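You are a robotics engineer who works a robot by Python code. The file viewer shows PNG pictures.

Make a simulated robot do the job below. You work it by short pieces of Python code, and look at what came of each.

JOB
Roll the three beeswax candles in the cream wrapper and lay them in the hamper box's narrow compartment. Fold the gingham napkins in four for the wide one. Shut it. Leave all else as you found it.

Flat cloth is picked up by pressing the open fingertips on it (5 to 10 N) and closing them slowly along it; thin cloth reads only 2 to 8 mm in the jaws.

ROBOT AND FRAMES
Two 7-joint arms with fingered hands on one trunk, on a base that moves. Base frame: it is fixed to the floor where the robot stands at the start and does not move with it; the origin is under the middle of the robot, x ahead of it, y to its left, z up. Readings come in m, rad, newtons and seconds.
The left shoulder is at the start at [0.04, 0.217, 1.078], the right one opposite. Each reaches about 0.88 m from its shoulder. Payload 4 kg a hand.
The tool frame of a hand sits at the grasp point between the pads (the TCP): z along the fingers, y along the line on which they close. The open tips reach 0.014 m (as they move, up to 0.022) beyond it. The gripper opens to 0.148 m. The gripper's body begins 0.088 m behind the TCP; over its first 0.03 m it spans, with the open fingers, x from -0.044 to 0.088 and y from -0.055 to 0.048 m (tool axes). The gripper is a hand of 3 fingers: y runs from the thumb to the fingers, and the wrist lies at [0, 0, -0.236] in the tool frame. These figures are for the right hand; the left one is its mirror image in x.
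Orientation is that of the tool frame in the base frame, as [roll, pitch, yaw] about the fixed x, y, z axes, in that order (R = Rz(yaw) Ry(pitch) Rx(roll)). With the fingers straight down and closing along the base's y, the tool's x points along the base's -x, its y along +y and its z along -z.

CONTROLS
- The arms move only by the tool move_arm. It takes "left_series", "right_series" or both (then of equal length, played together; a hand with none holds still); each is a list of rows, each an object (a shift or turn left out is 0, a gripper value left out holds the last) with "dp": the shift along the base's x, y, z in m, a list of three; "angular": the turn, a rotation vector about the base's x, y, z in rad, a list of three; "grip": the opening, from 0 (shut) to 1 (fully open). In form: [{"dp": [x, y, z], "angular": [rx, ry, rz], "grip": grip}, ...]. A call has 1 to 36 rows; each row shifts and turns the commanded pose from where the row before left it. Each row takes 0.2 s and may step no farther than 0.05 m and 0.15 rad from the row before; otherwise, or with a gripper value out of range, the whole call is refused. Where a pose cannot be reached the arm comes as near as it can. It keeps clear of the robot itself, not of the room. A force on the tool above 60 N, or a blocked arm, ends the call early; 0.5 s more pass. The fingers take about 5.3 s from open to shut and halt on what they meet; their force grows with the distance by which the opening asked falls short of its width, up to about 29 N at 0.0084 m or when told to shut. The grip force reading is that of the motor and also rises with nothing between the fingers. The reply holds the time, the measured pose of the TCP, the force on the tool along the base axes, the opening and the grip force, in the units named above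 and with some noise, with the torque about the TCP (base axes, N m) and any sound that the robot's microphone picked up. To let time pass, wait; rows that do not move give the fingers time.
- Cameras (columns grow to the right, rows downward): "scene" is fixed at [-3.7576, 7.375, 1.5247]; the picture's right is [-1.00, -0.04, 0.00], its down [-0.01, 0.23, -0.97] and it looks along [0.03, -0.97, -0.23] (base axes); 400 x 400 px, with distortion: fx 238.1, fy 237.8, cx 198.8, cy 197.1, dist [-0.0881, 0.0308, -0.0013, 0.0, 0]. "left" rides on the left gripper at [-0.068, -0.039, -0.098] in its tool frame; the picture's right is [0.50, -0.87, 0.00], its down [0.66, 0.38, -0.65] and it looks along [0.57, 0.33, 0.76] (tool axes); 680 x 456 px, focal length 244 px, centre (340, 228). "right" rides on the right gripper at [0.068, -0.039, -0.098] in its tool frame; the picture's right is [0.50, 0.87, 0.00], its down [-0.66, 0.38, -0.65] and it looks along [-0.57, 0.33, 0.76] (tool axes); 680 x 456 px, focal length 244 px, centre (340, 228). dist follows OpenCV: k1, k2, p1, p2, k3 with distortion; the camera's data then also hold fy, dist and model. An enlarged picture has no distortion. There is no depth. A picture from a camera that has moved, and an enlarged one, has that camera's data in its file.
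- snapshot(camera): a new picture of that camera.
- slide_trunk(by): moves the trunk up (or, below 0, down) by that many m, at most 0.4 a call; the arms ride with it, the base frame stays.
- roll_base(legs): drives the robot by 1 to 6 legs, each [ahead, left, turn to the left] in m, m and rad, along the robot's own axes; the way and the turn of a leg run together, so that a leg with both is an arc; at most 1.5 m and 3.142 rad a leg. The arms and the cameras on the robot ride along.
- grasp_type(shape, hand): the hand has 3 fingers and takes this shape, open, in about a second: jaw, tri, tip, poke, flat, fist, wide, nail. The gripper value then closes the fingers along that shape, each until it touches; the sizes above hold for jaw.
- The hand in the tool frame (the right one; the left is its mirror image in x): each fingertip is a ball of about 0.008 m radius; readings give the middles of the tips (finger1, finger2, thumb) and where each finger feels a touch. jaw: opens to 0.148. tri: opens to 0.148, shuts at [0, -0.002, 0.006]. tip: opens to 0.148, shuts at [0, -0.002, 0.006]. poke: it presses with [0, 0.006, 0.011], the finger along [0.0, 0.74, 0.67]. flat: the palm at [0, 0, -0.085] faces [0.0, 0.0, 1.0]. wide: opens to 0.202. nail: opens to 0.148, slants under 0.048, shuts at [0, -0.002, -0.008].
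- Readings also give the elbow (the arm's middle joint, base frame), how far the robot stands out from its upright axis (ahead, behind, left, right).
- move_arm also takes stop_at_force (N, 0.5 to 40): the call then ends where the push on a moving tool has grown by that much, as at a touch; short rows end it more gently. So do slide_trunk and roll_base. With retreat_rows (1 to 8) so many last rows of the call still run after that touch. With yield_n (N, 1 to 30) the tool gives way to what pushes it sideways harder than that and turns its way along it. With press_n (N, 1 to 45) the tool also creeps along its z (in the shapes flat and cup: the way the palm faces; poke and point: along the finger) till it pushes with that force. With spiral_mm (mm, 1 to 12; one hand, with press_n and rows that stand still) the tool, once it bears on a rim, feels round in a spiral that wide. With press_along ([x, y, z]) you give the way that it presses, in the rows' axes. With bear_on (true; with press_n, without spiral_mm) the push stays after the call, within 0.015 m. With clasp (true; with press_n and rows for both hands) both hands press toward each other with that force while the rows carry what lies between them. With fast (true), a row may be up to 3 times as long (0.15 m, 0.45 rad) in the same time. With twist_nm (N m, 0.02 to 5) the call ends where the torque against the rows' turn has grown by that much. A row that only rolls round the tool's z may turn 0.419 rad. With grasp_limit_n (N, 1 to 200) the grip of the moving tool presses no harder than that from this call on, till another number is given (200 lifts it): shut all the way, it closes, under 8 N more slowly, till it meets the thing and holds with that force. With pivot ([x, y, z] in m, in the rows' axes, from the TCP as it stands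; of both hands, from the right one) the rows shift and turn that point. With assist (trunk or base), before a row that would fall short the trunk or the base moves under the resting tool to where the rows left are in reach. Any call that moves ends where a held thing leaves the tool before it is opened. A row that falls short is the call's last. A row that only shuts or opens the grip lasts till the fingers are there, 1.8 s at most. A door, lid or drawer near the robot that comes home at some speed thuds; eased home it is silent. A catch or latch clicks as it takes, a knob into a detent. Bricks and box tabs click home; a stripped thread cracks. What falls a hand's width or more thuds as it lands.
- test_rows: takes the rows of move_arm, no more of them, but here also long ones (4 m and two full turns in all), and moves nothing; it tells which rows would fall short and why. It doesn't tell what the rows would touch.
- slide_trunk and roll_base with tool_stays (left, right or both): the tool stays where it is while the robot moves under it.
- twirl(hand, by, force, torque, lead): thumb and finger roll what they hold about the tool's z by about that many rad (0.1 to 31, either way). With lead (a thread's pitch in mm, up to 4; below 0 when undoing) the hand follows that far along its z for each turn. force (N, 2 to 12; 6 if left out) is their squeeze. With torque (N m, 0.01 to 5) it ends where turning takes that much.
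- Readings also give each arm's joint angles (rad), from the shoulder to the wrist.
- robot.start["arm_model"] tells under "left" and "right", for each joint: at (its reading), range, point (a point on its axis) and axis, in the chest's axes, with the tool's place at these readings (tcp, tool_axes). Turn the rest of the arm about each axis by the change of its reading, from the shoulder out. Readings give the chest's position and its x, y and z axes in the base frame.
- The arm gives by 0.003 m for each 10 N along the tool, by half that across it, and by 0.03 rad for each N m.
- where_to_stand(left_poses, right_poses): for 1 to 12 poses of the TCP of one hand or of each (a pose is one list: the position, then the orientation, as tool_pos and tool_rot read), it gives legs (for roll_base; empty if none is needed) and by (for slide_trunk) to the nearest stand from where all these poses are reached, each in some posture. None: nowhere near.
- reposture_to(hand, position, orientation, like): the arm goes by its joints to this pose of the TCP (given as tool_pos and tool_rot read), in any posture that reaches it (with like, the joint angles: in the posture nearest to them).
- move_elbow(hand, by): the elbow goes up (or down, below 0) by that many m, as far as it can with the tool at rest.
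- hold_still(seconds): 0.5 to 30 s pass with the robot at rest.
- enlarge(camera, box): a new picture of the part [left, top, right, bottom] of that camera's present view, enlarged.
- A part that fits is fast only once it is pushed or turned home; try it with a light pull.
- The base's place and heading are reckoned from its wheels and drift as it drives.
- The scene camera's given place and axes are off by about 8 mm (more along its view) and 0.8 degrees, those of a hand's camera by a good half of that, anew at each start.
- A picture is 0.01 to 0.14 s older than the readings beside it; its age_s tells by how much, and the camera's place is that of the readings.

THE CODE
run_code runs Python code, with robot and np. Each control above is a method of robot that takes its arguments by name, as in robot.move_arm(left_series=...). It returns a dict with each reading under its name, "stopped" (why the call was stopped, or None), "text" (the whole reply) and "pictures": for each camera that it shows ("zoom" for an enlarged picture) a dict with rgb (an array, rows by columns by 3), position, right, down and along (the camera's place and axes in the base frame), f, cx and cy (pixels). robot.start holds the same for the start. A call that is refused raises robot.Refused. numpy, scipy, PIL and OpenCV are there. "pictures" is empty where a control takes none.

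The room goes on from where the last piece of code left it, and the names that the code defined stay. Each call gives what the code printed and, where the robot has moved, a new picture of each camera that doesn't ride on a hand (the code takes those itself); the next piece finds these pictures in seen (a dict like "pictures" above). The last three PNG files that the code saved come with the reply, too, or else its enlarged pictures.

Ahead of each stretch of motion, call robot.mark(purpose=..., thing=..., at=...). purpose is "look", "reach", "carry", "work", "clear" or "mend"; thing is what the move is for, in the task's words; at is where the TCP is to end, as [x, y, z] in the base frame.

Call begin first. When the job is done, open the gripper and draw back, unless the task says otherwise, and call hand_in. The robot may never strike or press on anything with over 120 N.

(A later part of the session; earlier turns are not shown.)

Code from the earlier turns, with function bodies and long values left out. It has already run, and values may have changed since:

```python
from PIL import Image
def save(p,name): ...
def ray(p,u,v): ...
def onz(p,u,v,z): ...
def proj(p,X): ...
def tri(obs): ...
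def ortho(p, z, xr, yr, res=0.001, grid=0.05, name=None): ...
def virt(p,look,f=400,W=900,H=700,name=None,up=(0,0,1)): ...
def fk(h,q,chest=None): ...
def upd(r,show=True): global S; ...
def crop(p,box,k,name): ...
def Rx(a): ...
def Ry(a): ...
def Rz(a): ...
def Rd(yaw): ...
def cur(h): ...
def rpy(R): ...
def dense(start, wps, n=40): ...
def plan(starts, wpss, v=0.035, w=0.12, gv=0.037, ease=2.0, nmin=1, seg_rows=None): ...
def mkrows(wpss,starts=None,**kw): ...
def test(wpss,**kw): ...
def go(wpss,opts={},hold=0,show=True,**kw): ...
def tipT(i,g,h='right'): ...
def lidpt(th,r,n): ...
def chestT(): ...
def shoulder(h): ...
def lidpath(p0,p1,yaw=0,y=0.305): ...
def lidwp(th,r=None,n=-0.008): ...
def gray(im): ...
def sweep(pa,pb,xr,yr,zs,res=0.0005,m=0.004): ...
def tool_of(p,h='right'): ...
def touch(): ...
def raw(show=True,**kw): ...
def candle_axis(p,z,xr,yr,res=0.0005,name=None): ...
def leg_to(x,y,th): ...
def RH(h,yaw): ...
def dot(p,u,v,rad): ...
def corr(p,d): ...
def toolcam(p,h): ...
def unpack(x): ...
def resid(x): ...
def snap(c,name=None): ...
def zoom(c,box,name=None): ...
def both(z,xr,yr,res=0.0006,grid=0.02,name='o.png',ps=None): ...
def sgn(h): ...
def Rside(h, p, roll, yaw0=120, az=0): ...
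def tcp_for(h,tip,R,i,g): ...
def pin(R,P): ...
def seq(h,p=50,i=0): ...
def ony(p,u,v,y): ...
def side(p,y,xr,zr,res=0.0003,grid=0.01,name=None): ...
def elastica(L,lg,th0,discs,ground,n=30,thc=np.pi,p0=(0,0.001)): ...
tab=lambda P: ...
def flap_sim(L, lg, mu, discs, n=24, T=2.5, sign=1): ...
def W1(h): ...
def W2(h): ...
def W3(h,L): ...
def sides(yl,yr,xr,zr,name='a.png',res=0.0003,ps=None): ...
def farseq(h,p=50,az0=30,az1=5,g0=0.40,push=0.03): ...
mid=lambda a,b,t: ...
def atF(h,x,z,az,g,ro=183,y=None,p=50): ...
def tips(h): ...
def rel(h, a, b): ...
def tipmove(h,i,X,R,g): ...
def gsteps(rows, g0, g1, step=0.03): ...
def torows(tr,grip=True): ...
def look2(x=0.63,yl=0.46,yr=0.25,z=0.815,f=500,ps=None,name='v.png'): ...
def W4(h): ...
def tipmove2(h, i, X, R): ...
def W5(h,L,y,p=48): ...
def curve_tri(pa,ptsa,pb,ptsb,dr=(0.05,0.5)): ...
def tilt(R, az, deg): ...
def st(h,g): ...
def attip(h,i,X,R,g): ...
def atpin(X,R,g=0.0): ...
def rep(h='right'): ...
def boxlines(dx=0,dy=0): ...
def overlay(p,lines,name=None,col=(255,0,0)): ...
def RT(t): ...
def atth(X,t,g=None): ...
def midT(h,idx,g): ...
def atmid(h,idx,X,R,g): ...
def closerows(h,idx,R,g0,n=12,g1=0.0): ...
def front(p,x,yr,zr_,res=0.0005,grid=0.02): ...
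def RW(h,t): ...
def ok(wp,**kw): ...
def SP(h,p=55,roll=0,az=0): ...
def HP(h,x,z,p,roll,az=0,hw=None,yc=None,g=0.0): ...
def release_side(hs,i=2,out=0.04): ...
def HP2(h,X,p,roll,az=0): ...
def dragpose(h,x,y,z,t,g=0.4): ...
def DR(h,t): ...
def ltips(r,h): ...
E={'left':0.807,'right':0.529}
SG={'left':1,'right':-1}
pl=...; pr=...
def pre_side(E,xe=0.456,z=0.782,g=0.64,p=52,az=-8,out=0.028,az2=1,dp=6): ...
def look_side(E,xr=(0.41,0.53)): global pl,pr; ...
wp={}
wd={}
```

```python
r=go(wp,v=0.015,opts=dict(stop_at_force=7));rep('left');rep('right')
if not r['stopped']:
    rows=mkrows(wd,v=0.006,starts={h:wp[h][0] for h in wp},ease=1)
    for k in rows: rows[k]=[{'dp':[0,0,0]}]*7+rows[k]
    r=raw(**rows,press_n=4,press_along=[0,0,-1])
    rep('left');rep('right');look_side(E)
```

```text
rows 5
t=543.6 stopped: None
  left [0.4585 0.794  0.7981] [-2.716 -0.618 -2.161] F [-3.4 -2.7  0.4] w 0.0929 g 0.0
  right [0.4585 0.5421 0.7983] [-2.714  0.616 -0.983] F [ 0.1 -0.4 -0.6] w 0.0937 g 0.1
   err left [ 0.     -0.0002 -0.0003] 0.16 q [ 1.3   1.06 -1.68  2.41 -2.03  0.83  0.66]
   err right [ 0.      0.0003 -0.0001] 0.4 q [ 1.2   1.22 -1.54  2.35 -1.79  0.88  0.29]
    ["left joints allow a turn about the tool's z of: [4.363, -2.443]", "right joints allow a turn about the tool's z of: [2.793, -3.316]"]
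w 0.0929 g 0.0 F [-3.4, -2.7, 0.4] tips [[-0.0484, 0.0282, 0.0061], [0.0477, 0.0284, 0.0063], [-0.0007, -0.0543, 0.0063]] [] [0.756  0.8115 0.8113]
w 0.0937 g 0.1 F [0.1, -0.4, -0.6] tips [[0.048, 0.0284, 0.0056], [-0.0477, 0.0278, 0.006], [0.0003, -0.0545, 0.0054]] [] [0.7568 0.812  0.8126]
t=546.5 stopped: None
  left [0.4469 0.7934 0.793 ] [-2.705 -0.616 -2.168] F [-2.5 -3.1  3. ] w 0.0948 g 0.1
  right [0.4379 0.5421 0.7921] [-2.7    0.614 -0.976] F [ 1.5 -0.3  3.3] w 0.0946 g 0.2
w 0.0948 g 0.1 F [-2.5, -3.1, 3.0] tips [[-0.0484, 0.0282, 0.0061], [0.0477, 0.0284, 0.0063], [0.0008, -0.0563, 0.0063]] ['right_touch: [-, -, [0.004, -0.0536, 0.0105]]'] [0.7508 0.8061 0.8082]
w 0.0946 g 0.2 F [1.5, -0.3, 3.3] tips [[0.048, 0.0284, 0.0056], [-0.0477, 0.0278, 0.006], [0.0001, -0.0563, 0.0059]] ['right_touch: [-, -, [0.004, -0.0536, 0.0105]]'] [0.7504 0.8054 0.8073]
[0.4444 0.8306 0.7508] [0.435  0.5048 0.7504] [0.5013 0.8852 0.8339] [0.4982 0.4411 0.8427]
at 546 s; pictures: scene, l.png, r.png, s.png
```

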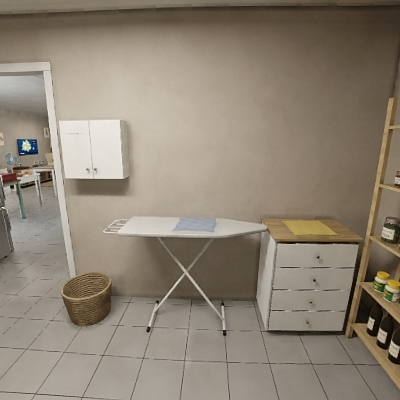

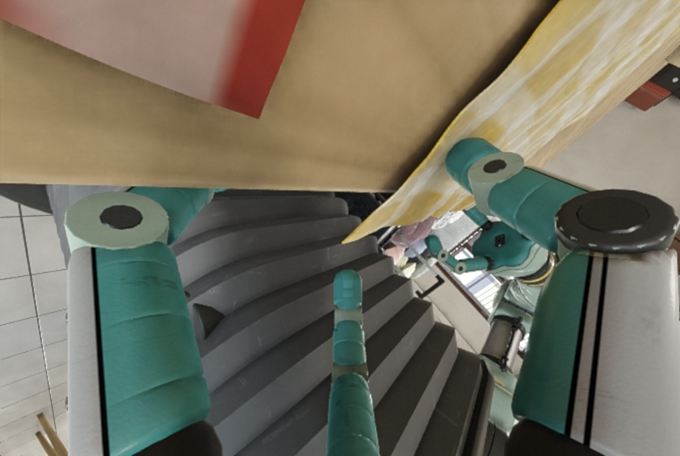

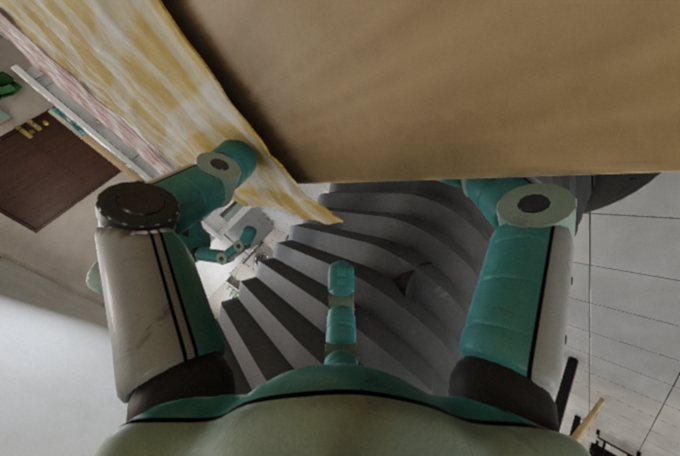

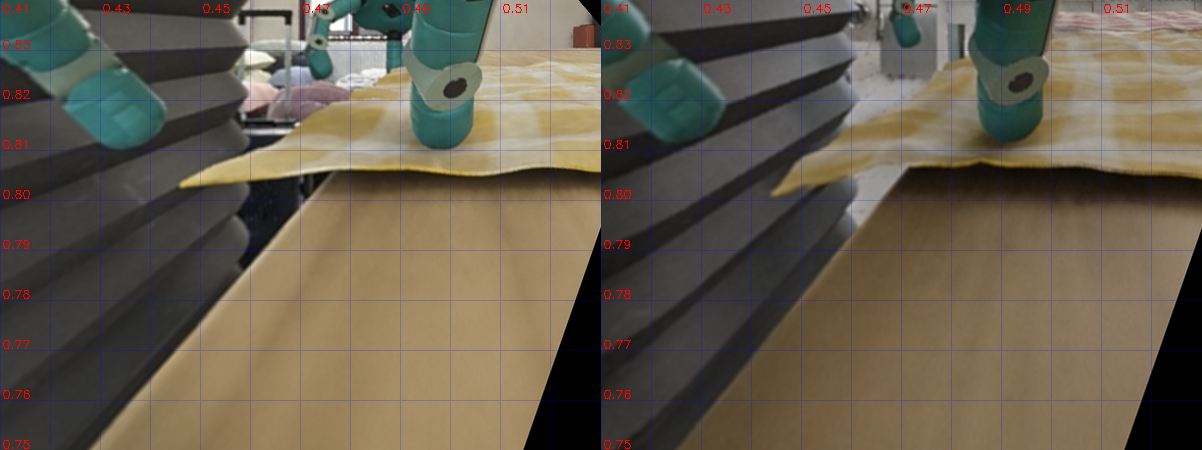

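```python
robot.mark(purpose='reach',thing='yellow gingham napkin',at=[0.458,0.67,0.82])
XE={'left':0.4585,'right':0.456}
wp={}
for h in E:
    s=SG[h];c=cur(h)
    wp[h]=[(c[0]+[0,0,0.012],c[1],0.64),attip(h,0,(XE[h]-0.003,E[h]-s*0.017,0.783),SP(h,50,0,-7),0.55),attip(h,0,(XE[h],E[h]-s*0.02,0.801),SP(h,52,0,-8),0.42)]
if ok(wp):
    r=go(wp,v=0.015);look_side(E)
```

```text
rows 9 every row is in reach
left fingertips at the last pose, as now bent (base frame): [[0.456, 0.798, 0.787], [0.416, 0.74, 0.852], [0.512, 0.753, 0.852]]
right fingertips at the last pose, as now bent (base frame): [[0.453, 0.539, 0.786], [0.413, 0.596, 0.852], [0.508, 0.583, 0.852]]
rows 10
t=549.0 stopped: None
  left [0.461  0.7685 0.834 ] [-2.587 -0.749 -2.176] F [-5.4 -2.7 -0.1] w 0.0591 g 0.1
  right [0.4577 0.5681 0.834 ] [-2.592  0.752 -0.963] F [-0.2 -0.8 -1.2] w 0.0612 g 0.0
   err left [-0.0002  0.0006 -0.0015] 0.63 q [ 1.22  1.07 -1.57  2.45 -2.05  0.71  0.81]
   err right [-0.001  -0.     -0.0015] 0.93 q [ 1.14  1.24 -1.46  2.4  -1.69  0.73  0.36]
    ["left joints allow a turn about the tool's z of: [4.887, -3.316]", "right joints allow a turn about the tool's z of: [2.618, -3.316]"]
[0.4579 0.7871 0.8002] [0.4547 0.5492 0.7984] [0.5091 0.8691 0.8594] [0.5123 0.457  0.8667]
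at 549 s; pictures: scene, l.png, r.png, s.png
```

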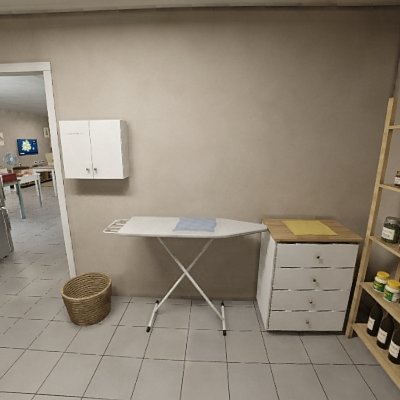

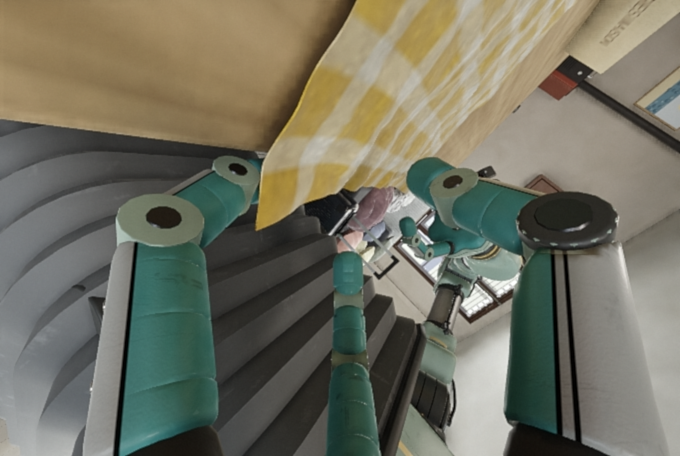

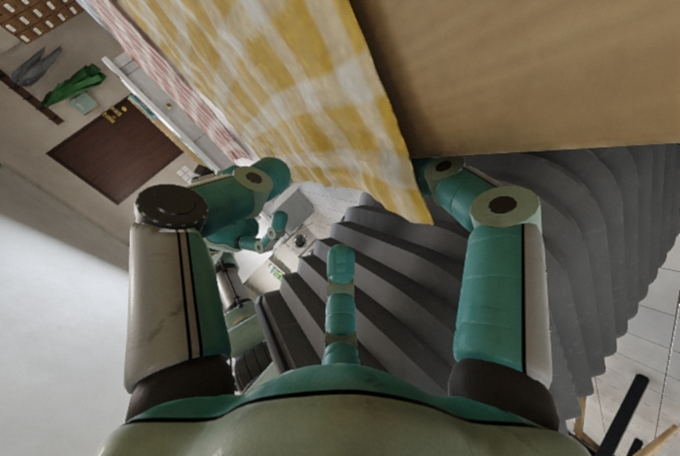

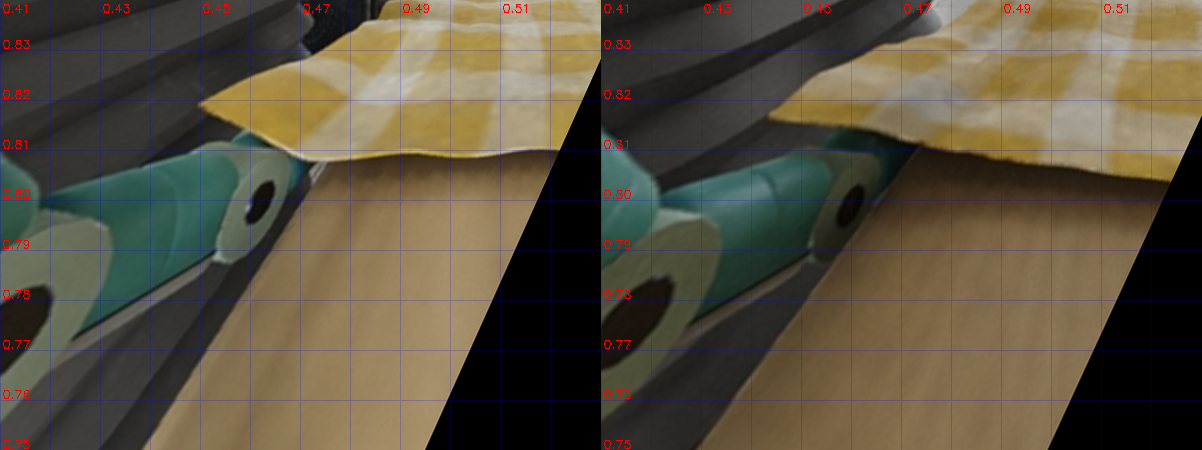

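```python
def close_side(hs,dz=0.004,lim=16):
    wp={}
    for h in hs:
        c=cur(h);wp[h]=[attip(h,0,tips(h)[0]+[0.0005,0,dz],c[1],0.0)]
    r=go(wp,gv=0.04,hold=3,opts=dict(grasp_limit_n=lim))
    for h in hs: rep(h)
    return r
robot.mark(purpose='work',thing='yellow gingham napkin',at=[0.72,0.67,0.835])
r=close_side(E)
pl=snap('left','l.png');pr=snap('right','r.png')
```

```text
rows 16
t=552.8 stopped: None
  left [0.4584 0.7869 0.8141] [-2.585 -0.749 -2.178] F [-4.9 -4.7  1. ] w 0.0068 g 15.7
  right [0.4554 0.5498 0.8119] [-2.592  0.752 -0.963] F [0.  0.8 0.3] w 0.0072 g 16.6
   err left [-0.0001  0.0001 -0.0001] 0.09 q [ 1.18  1.13 -1.6   2.42 -1.99  0.65  0.69]
   err right [ 0.0001  0.0003 -0.0005] 0.0 q [ 1.08  1.28 -1.48  2.35 -1.61  0.69  0.22]
    ["left joints allow a turn about the tool's z of: [4.887, -2.443]", "right joints allow a turn about the tool's z of: [2.793, -3.142]"]
w 0.0068 g 15.7 F [-4.9, -4.7, 1.0] tips [[-0.0077, 0.0051, 0.0042], [0.0036, 0.0009, 0.0032], [-0.0005, -0.0086, 0.0049]] [] [0.8043 0.8142 0.814 ]
w 0.0072 g 16.6 F [0.0, 0.8, 0.3] tips [[0.0068, 0.004, 0.0035], [-0.0062, 0.0002, 0.0031], [-0.0002, -0.0079, 0.0038]] [] [0.8035 0.8141 0.8127]
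at 553 s; pictures: scene, l.png, r.png
```

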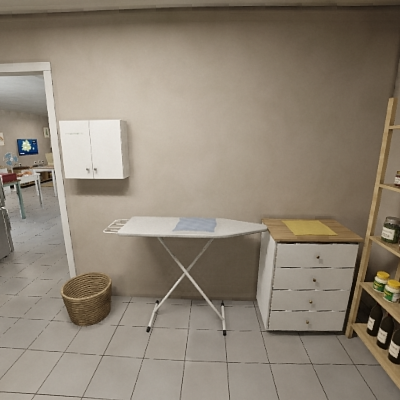

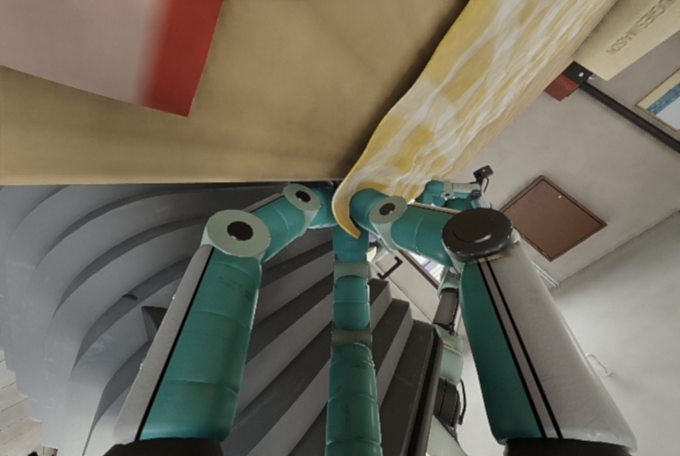

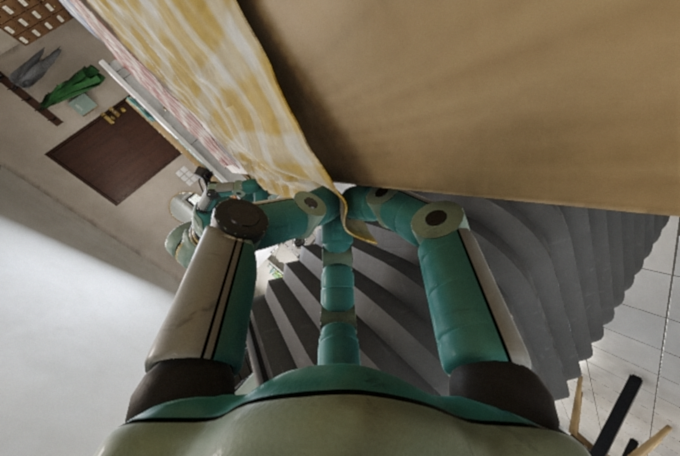

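```python
YC=0.668;HW=0.1135
def stz(): return {**st('left',0.0),**st('right',0.0)}
path=[(0.472,0.842,52,10,-5),(0.52,0.895,50,45,-2),(0.585,0.921,47,80,0),(0.65,0.902,45,110,0),(0.69,0.868,45,120,0)]
wp={h:[HP(h,*p) for p in path] for h in E}
if ok(wp,starts=stz()):
    r=go(wp,starts=stz(),v=0.02)
    pl=snap('left','l.png');pr=snap('right','r.png')
    ps=both(0.803,(0.52,0.80),(0.48,0.88),res=0.0006,ps={'left':pl,'right':pr})
```

```text
rows 19 every row is in reach
left fingertips at the last pose, as now bent (base frame): [[0.681, 0.78, 0.873], [0.693, 0.783, 0.871], [0.689, 0.789, 0.862]]
right fingertips at the last pose, as now bent (base frame): [[0.682, 0.555, 0.872], [0.695, 0.552, 0.87], [0.689, 0.546, 0.863]]
rows 21
t=557.6 stopped: None
  left [0.6896 0.7858 0.872 ] [ 2.354 -0.003  0.   ] F [-4.4 -2.9  0.6] w 0.0067 g 16.3
  right [0.6894 0.5496 0.8722] [2.36  0.002 3.138] F [ 0.3  0.1 -0.6] w 0.0067 g 16.0
   err left [-0.0004  0.0001 -0.0002] 0.21 q [ 1.5   0.71 -1.57  1.47 -1.31  1.18  1.82]
   err right [-0.0006 -0.0007 -0.    ] 0.32 q [ 1.47  0.78 -1.5   1.41 -1.34  1.33  1.66]
    ["left joints allow a turn about the tool's z of: [4.712, -1.222]", "right joints allow a turn about the tool's z of: [1.396, -4.538]"]
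at 558 s; pictures: scene, l.png, r.png, o.png
```

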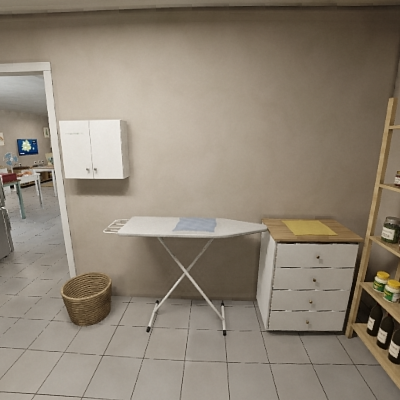

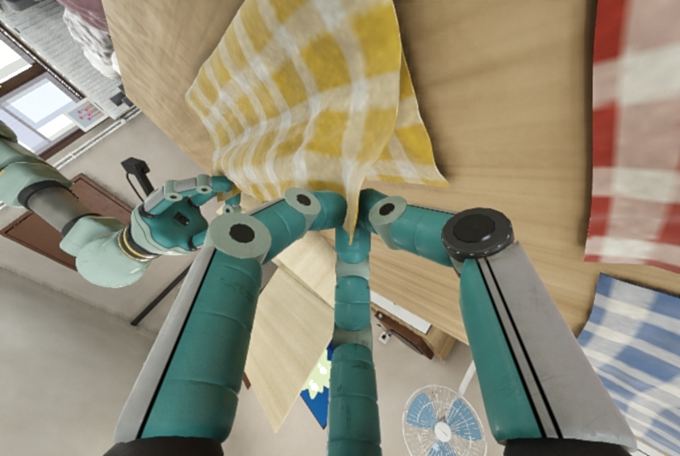

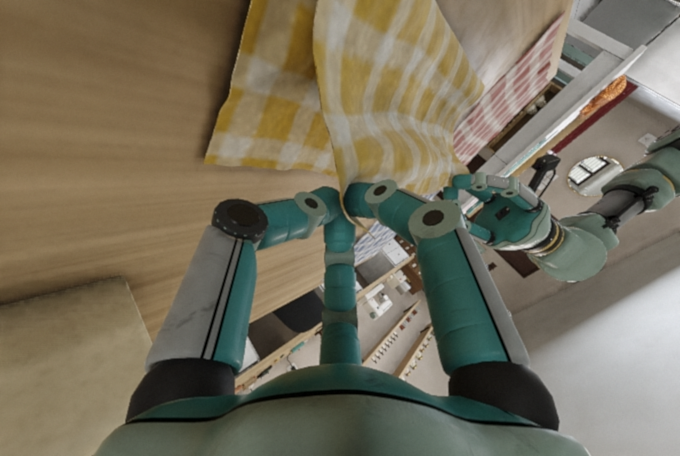

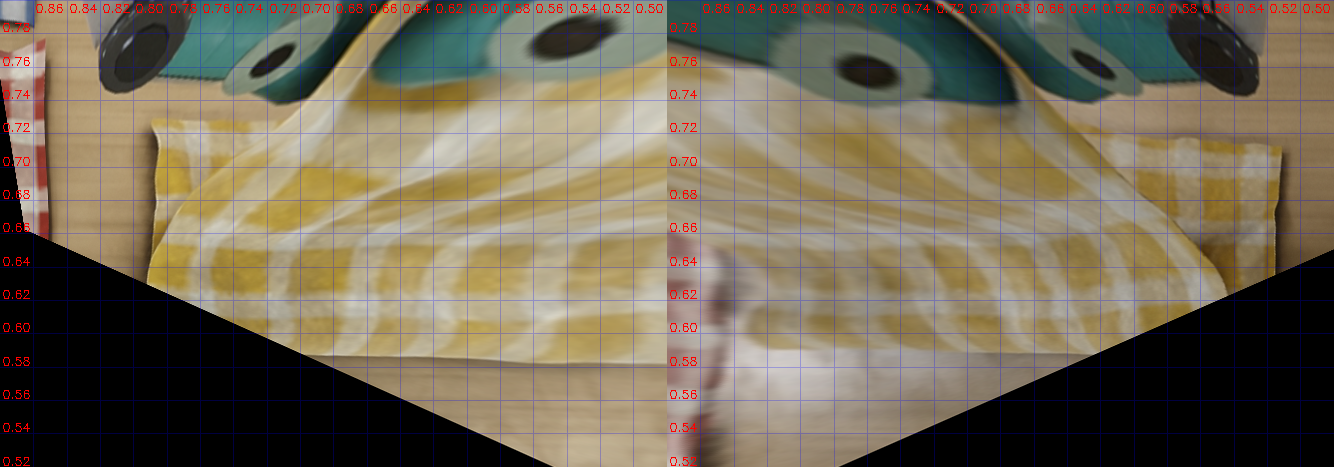

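```python
T={'left':(0.716,0.765),'right':(0.701,0.536)}
wp={h:[HP2(h,(T[h][0]-0.004,T[h][1]+0.004,0.85),45,120),HP2(h,(T[h][0],T[h][1],0.832),45,120)] for h in E}
if ok(wp,starts=stz()):
    r=go(wp,starts=stz(),v=0.015)
    pl=snap('left','l.png');pr=snap('right','r.png')
    ps=both(0.808,(0.56,0.78),(0.48,0.84),res=0.0005,ps={'left':pl,'right':pr})
```

```text
rows 4 every row is in reach
left fingertips at the last pose, as now bent (base frame): [[0.71, 0.762, 0.837], [0.721, 0.768, 0.835], [0.716, 0.773, 0.828]]
right fingertips at the last pose, as now bent (base frame): [[0.693, 0.537, 0.835], [0.706, 0.534, 0.836], [0.701, 0.528, 0.828]]
rows 6
t=564.0 stopped: None
  left [0.7156 0.7694 0.837 ] [2.354 0.005 0.   ] F [-3.9 -4.4  0.3] w 0.0067 g 16.2
  right [0.7015 0.5314 0.8359] [ 2.358  0.002 -3.138] F [ 1.  -1.3 -1. ] w 0.0067 g 16.3
   err left [-0.0004  0.0002  0.0008] 0.31 q [ 1.44  0.61 -1.57  1.31 -1.3   1.19  1.73]
   err right [ 0.0005 -0.0004 -0.0003] 0.26 q [ 1.41  0.76 -1.5   1.3  -1.32  1.35  1.52]
    ["left joints allow a turn about the tool's z of: [4.712, -1.92]", "right joints allow a turn about the tool's z of: [1.571, -4.538]"]
at 564 s; pictures: scene, l.png, r.png, o.png
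```

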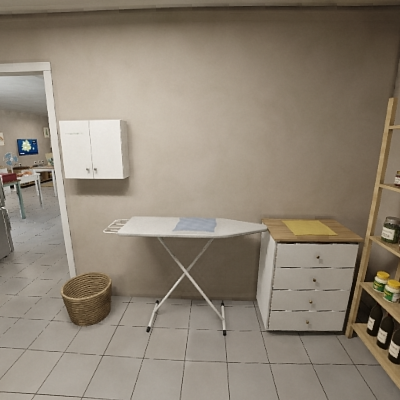

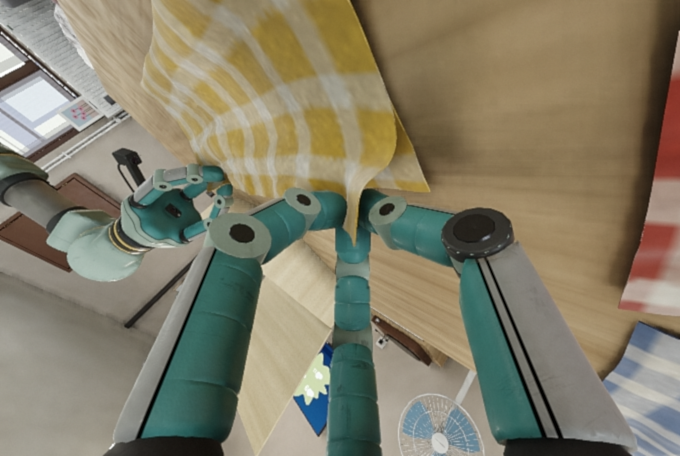

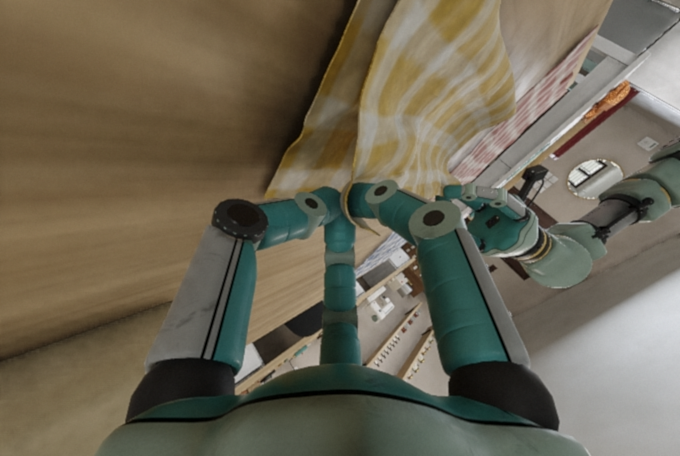

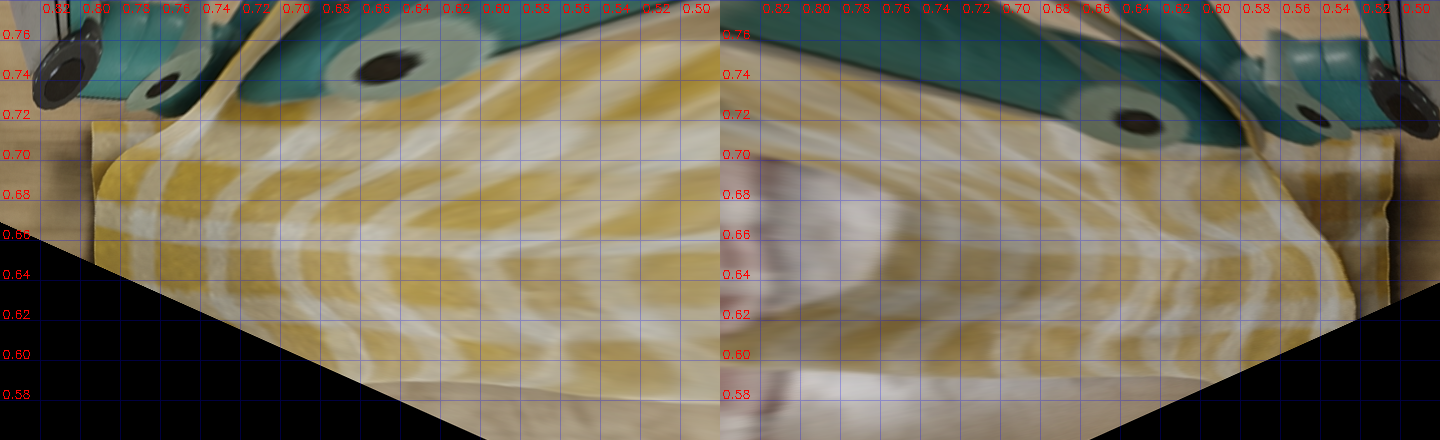

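```python
robot.mark(purpose='clear',thing='yellow gingham napkin',at=[0.65,0.62,0.91])
def after_fold1(cx,cy):
    W=release_side(E)
    for h in E:
        p_,R_,g_=W[h][-1];W[h].append((p_+[-0.005,SG[h]*0.004,0.04],R_,0.36))
    W['left'].append(((cx-0.09,cy+0.175,0.92),tilt(RH('left',30),95,28),0.4))
    W['right'].append(((cx,cy-0.03,0.905),tilt(Rd(30),270,6),0.5))
    return W
wp=after_fold1(0.652,0.655)
if ok(wp,starts=stz()):
    r=go(wp,starts=stz(),v=0.03)
    pl=snap('left','l.png');pr=snap('right','r.png')
    ps=both(0.807,(0.54,0.78),(0.47,0.85),res=0.0005,ps={'left':pl,'right':pr})
```

```text
rows 19 every row is in reach
left fingertips at the last pose, as now bent (base frame): [[0.555, 0.826, 0.916], [0.567, 0.827, 0.919], [0.567, 0.835, 0.913]]
right fingertips at the last pose, as now bent (base frame): [[0.642, 0.625, 0.9], [0.655, 0.629, 0.904], [0.655, 0.619, 0.901]]
rows 19
t=569.2 stopped: None
  left [0.5622 0.8305 0.9196] [ 2.733 -0.272 -0.461] F [-3.  -2.3  0.6] w 0.0595 g 0.1
  right [0.6518 0.6246 0.9055] [ 3.051  0.047 -2.62 ] F [0.7 0.9 0.1] w 0.0735 g 0.0
   err left [ 0.0002  0.0005 -0.0004] 0.37 q [ 1.77  0.92 -1.66  2.08 -1.64  1.31  1.82]
   err right [-0.0002 -0.0004  0.0005] 0.3 q [ 1.84  0.4  -1.79  1.56 -1.77  1.64  1.66]
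    ["left joints allow a turn about the tool's z of: [4.712, -1.222]", "right joints allow a turn about the tool's z of: [1.396, -4.538]"]
at 569 s; pictures: scene, l.png, r.png, o.png
```

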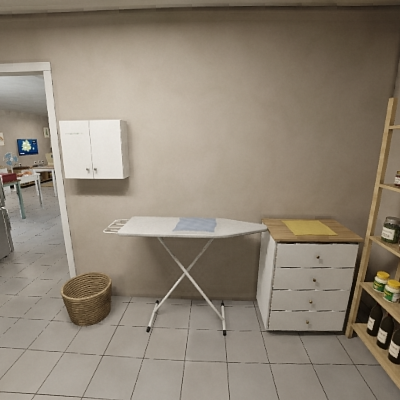

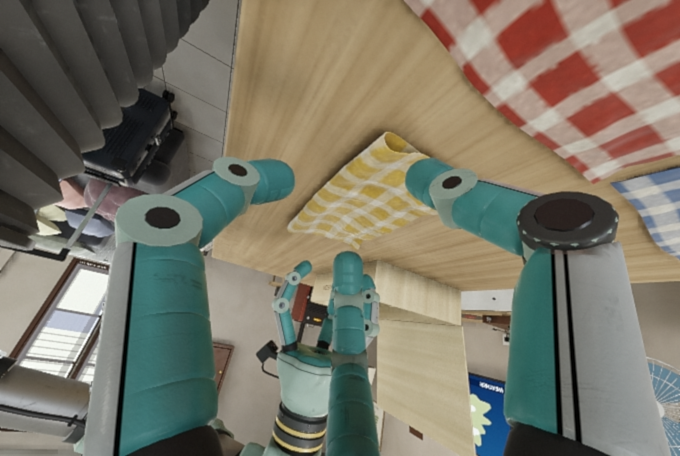

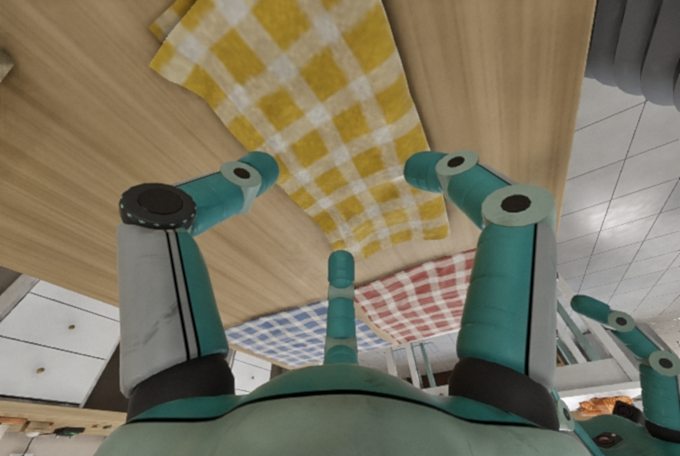

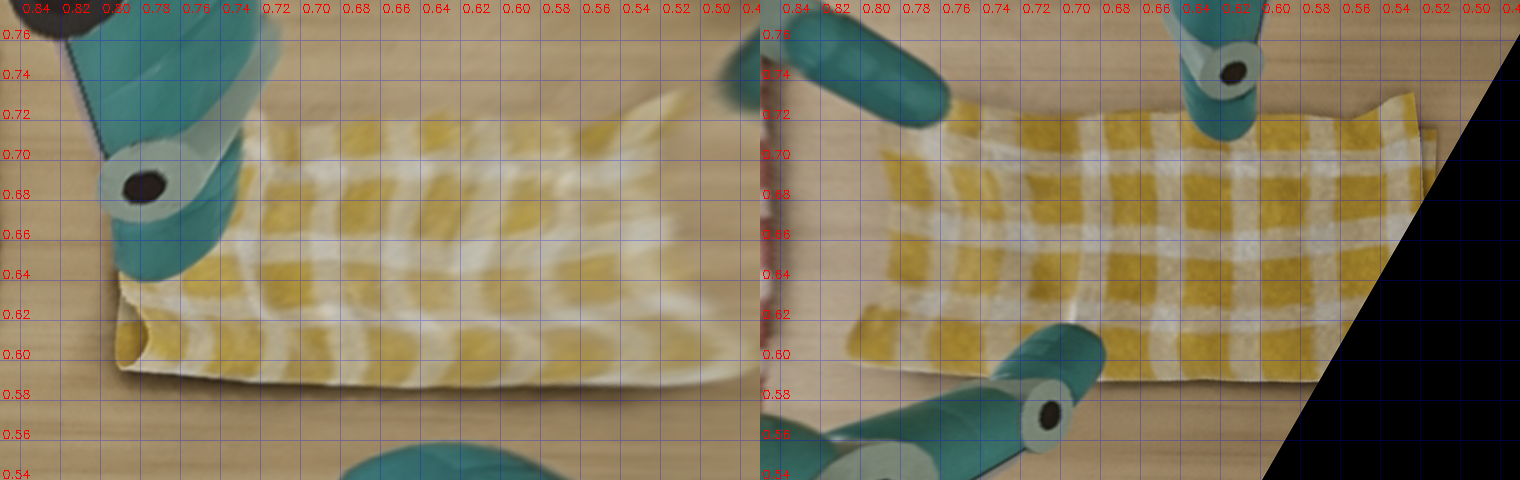

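```python
def turn_strip(cx,cy,x1,y1,ang,name):
    robot.mark(purpose='reach',thing=name,at=[cx,cy,0.82])
    wp={'right':[((cx,cy-0.002,0.85),Rd(30),0.5),((cx,cy,0.8205),Rd(30),0.5)]}
    wd={'right':[((cx+(x1-cx)*f,cy+(y1-cy)*a,0.8205),Rd(30+ang*a),0.5) for a,f in ((0.5,0.25),(0.85,0.62),(1,1))]}
    if not ok({'right':wp['right']+wd['right']}): return
    go(wp,v=0.025)
    robot.mark(purpose='work',thing=name,at=[x1,y1,0.816])
    rows=mkrows(wd,v=0.012,w=0.1,starts={'right':wp['right'][-1]})
    rows['right_series']=[{'dp':[0,0,0]}]*6+rows['right_series'];print(len(rows['right_series']))
    raw(**rows,press_n=7);rep('right')
turn_strip(0.657,0.6525,0.573,0.665,91,'yellow gingham napkin')
pl=snap('left','l.png');pr=snap('right','r.png')
ps=both(0.805,(0.40,0.76),(0.53,0.80),res=0.0005,ps={'left':pl,'right':pr})
```

```text
rows 18 every row is in reach
right fingertips at the last pose, as now bent (base frame): [[0.574, 0.62, 0.814], [0.534, 0.686, 0.814], [0.611, 0.688, 0.814]]
rows 6
t=570.8 stopped: None
  left [0.5622 0.8307 0.9196] [ 2.733 -0.272 -0.461] F [-3.3 -2.1  0.5] w 0.0595 g 0.1
  right [0.6565 0.6531 0.8204] [ 3.14   0.002 -2.62 ] F [0.8 0.7 0.5] w 0.0737 g 0.1
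   err right [-0.0005  0.0006 -0.0001] 0.19 q [ 1.72  0.26 -1.87  1.48 -1.87  1.57  1.76]
    ["right joints allow a turn about the tool's z of: [1.745, -4.712]"]
25
t=576.4 stopped: None
  left [0.5621 0.8307 0.9196] [ 2.733 -0.272 -0.461] F [-3.6 -1.8  0.5] w 0.0595 g 0.1
  right [0.5738 0.666  0.8158] [-3.142 -0.002 -1.03 ] F [2.5 0.3 5.9] w 0.0747 g 0.2
w 0.0747 g 0.2 F [2.5, 0.3, 5.9] tips [[0.0387, 0.024, 0.0056], [-0.0392, 0.0221, 0.0065], [0.0, -0.0447, 0.0062]] [] [0.8103 0.8092 0.8096]
at 577 s; pictures: scene, l.png, r.png, o.png
```

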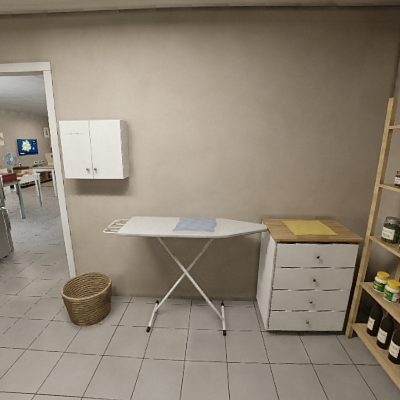

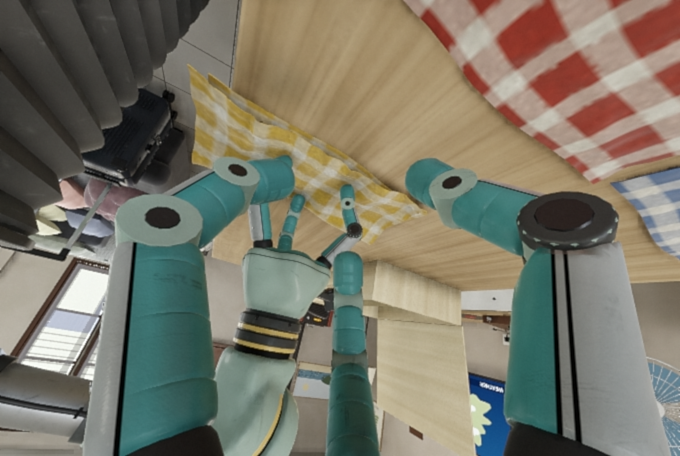

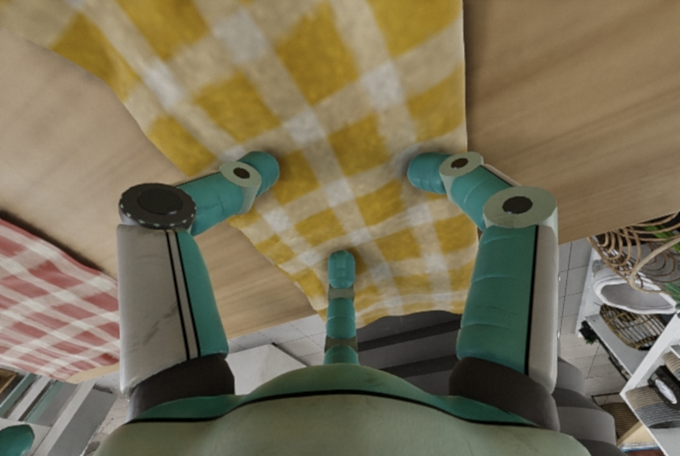

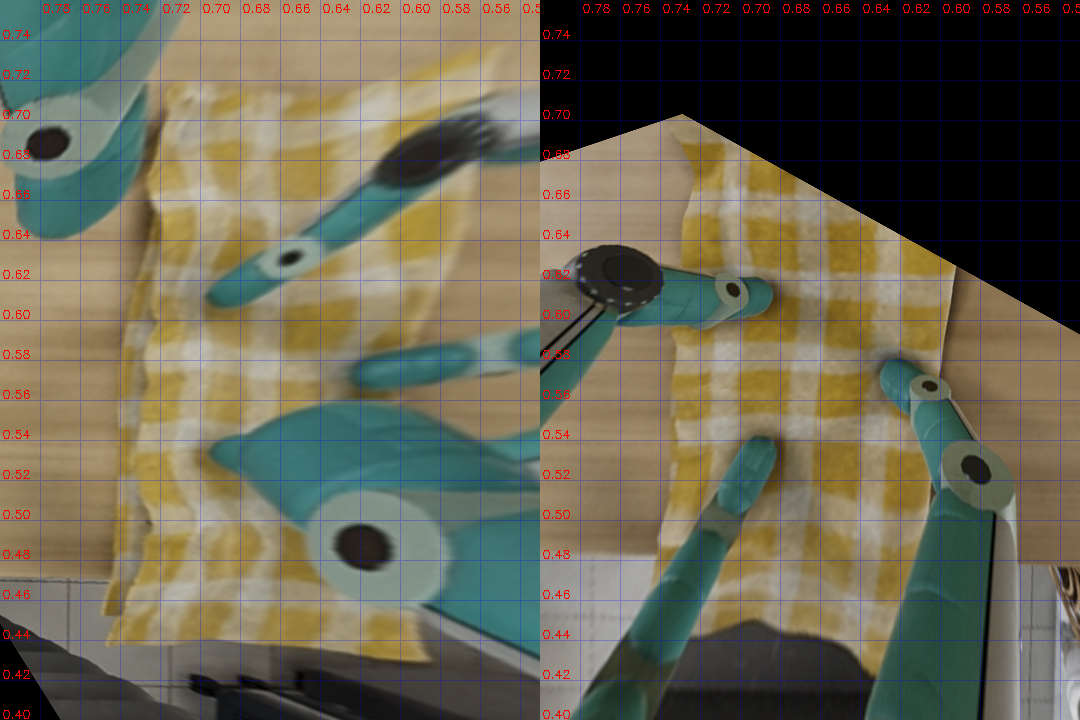

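```python
c=cur('right')
wd={'right':[(c[0]+[-0.006,0.002,0],Rz(6)@c[1],0.5)]}
rows=mkrows(wd,v=0.004,w=0.04,ease=1,starts=st('right',0.5))
rows['right_series']=[{'dp':[0,0,0]}]*1+rows['right_series']
raw(**rows,press_n=7)
pl=snap('left','l.png');pr=snap('right','r.png')
ps=both(0.803,(0.40,0.76),(0.53,0.80),res=0.0005,ps={'left':pl,'right':pr})
```

```text
t=578.1 stopped: None
  left [0.562  0.8308 0.9196] [ 2.733 -0.272 -0.461] F [-3.4 -1.5  0.4] w 0.0595 g 0.0
  right [0.5673 0.6675 0.8159] [ 3.14   0.002 -0.927] F [1.6 0.  7.8] w 0.0743 g 0.1
at 578 s; pictures: scene, l.png, r.png, o.png
```

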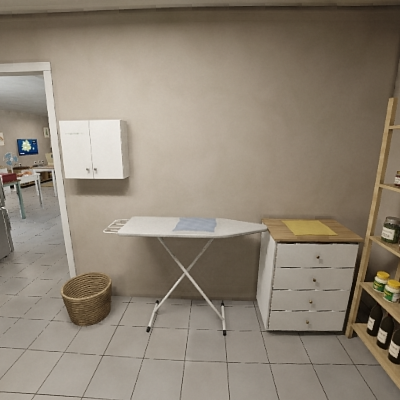

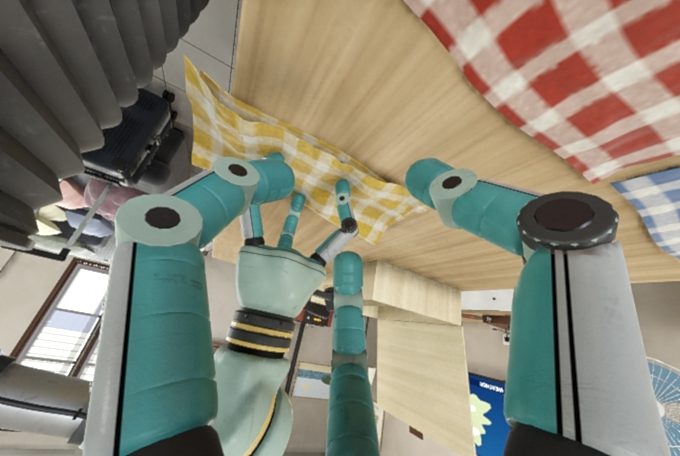

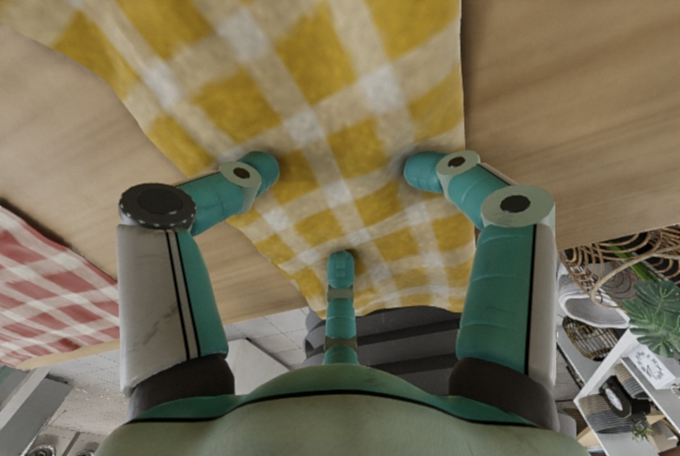

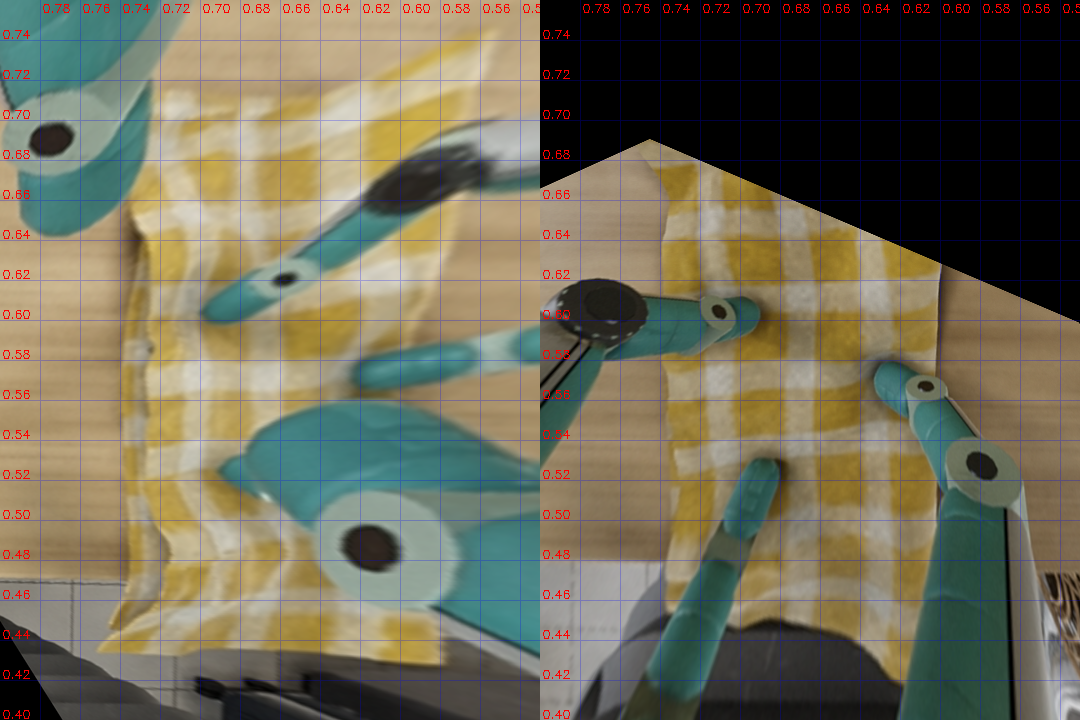

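```python
robot.mark(purpose='reach',thing='yellow gingham napkin',at=[0.455,0.67,0.82])
E={'left':0.737,'right':0.600}
def pre_side2(E,xe=0.455,z=0.776,g=0.40,p=54,az=-3,out=0.028):
    wp={}
    cl=cur('left');c=cur('right')
    wp['right']=[(c[0]+[0,-0.004,0.03],c[1],0.48),attip('right',0,(0.49,E['right']-out-0.002,0.845),SP('right',p-22,0,0),0.44),attip('right',0,(xe,E['right']-out-0.002,0.82),SP('right',p-5,0,0),g),attip('right',0,(xe,E['right']-out,z),SP('right',p,0,az),g)]
    wp['left']=[(cl[0]+[-0.01,0,-0.005],tilt(RH('left',45),92,32),0.4),attip('left',0,(0.49,E['left']+out+0.03,0.85),SP('left',p-10,25,0),0.4),attip('left',0,(xe,E['left']+out+0.004,0.82),SP('left',p-2,3,0),g),attip('left',0,(xe,E['left']+out,z),SP('left',p,0,az),g)]
    return wp
wp=pre_side2(E)
if ok(wp):
    r=go(wp,v=0.03);look_side(E)
```

```text
rows 17 every row is in reach
left fingertips at the last pose, as now bent (base frame): [[0.456, 0.765, 0.776], [0.424, 0.73, 0.822], [0.49, 0.733, 0.822]]
right fingertips at the last pose, as now bent (base frame): [[0.454, 0.567, 0.766], [0.417, 0.609, 0.821], [0.495, 0.605, 0.821]]
rows 17
t=582.1 stopped: None
  left [0.4561 0.7471 0.8105] [-2.538 -0.778 -2.299] F [-5.1 -3.3  0.4] w 0.0595 g 0.1
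  right [0.4549 0.5876 0.8056] [-2.532  0.773 -0.841] F [ 0.  -1.1 -0.5] w 0.0587 g 0.0
   err right [-0.001  -0.0016 -0.0043] 0.34 q [ 1.24  1.17 -1.71  2.33 -1.58  0.56  0.22]
   err left [ 0.0002 -0.0007  0.0006] 0.23 q [ 1.24  1.   -1.7   2.38 -1.98  0.56  0.71]
    ["left joints allow a turn about the tool's z of: [4.887, -3.491]", "right joints allow a turn about the tool's z of: [2.793, -3.142]"]
[0.4557 0.7647 0.7758] [0.4543 0.5703 0.7722] [0.5128 0.844  0.8319] [0.5178 0.4798 0.835 ]
at 582 s; pictures: scene, l.png, r.png, s.png
```

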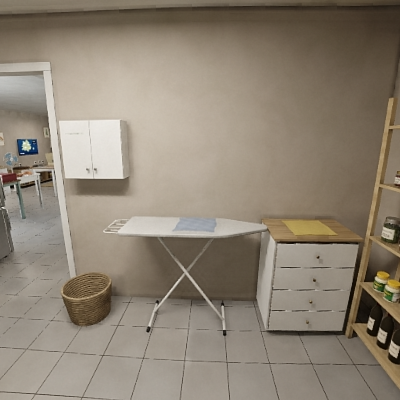

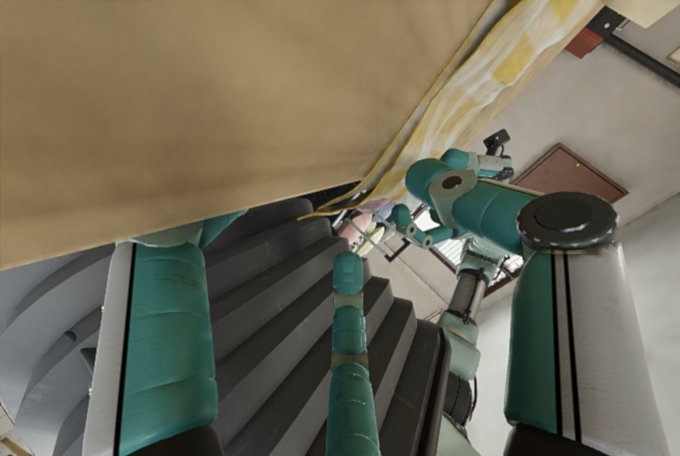

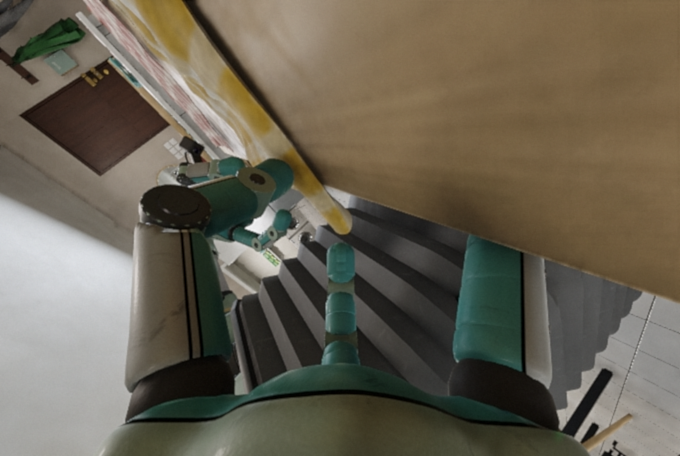

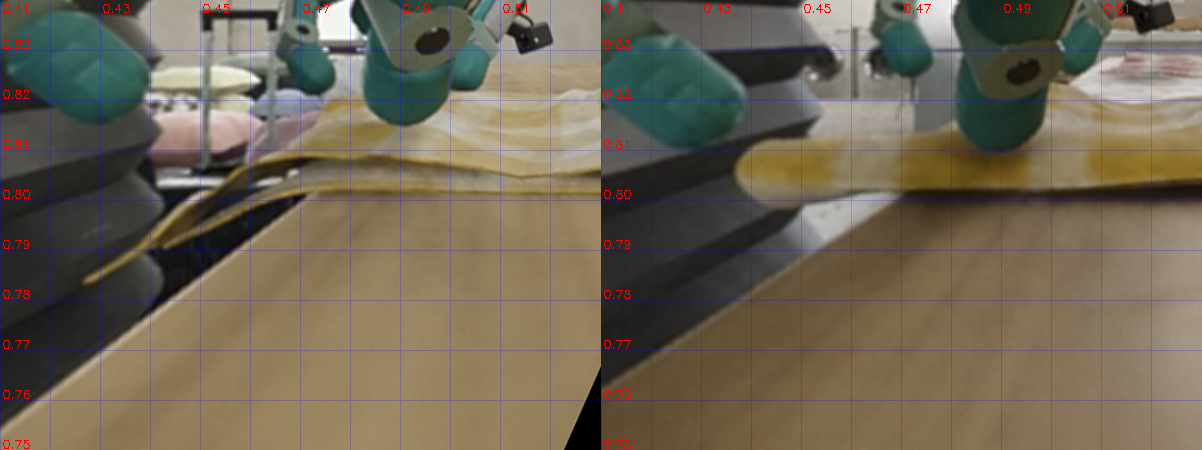

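```python
XE={'left':0.4565,'right':0.453}
def enter2(E,XE,ins=0.019):
    return {h:[attip(h,0,(XE[h],E[h]-SG[h]*(ins-0.004),0.783),SP(h,54,0,-3),0.39),attip(h,0,(XE[h],E[h]-SG[h]*ins,0.802),SP(h,54,0,-3),0.33)] for h in E}
wp=enter2(E,XE)
if ok(wp):
    r=go(wp,v=0.015);look_side(E)
```

```text
rows 5 every row is in reach
left fingertips at the last pose, as now bent (base frame): [[0.457, 0.722, 0.797], [0.425, 0.686, 0.843], [0.491, 0.69, 0.843]]
right fingertips at the last pose, as now bent (base frame): [[0.453, 0.618, 0.798], [0.423, 0.652, 0.844], [0.487, 0.649, 0.843]]
rows 7
t=584.7 stopped: None
  left [0.4576 0.7038 0.8315] [-2.534 -0.775 -2.295] F [-5.4 -3.3 -0.2] w 0.0481 g 0.0
  right [0.454  0.6337 0.8321] [-2.543  0.778 -0.848] F [-0.4 -1.1 -1.2] w 0.0485 g 0.1
   err left [ 0.0004 -0.     -0.0003] 0.28 q [ 1.24  0.87 -1.62  2.41 -2.2   0.68  0.97]
   err right [0.0003 0.0005 0.0003] 0.22 q [ 1.31  1.04 -1.7   2.4  -1.84  0.59  0.61]
    ["left joints allow a turn about the tool's z of: [4.887, -3.316]", "right joints allow a turn about the tool's z of: [2.443, -4.887]"]
[0.4561 0.717  0.8024] [0.4534 0.6195 0.8024] [0.5134 0.8012 0.8532] [0.5174 0.5262 0.8609]
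at 585 s; pictures: scene, l.png, r.png, s.png
```

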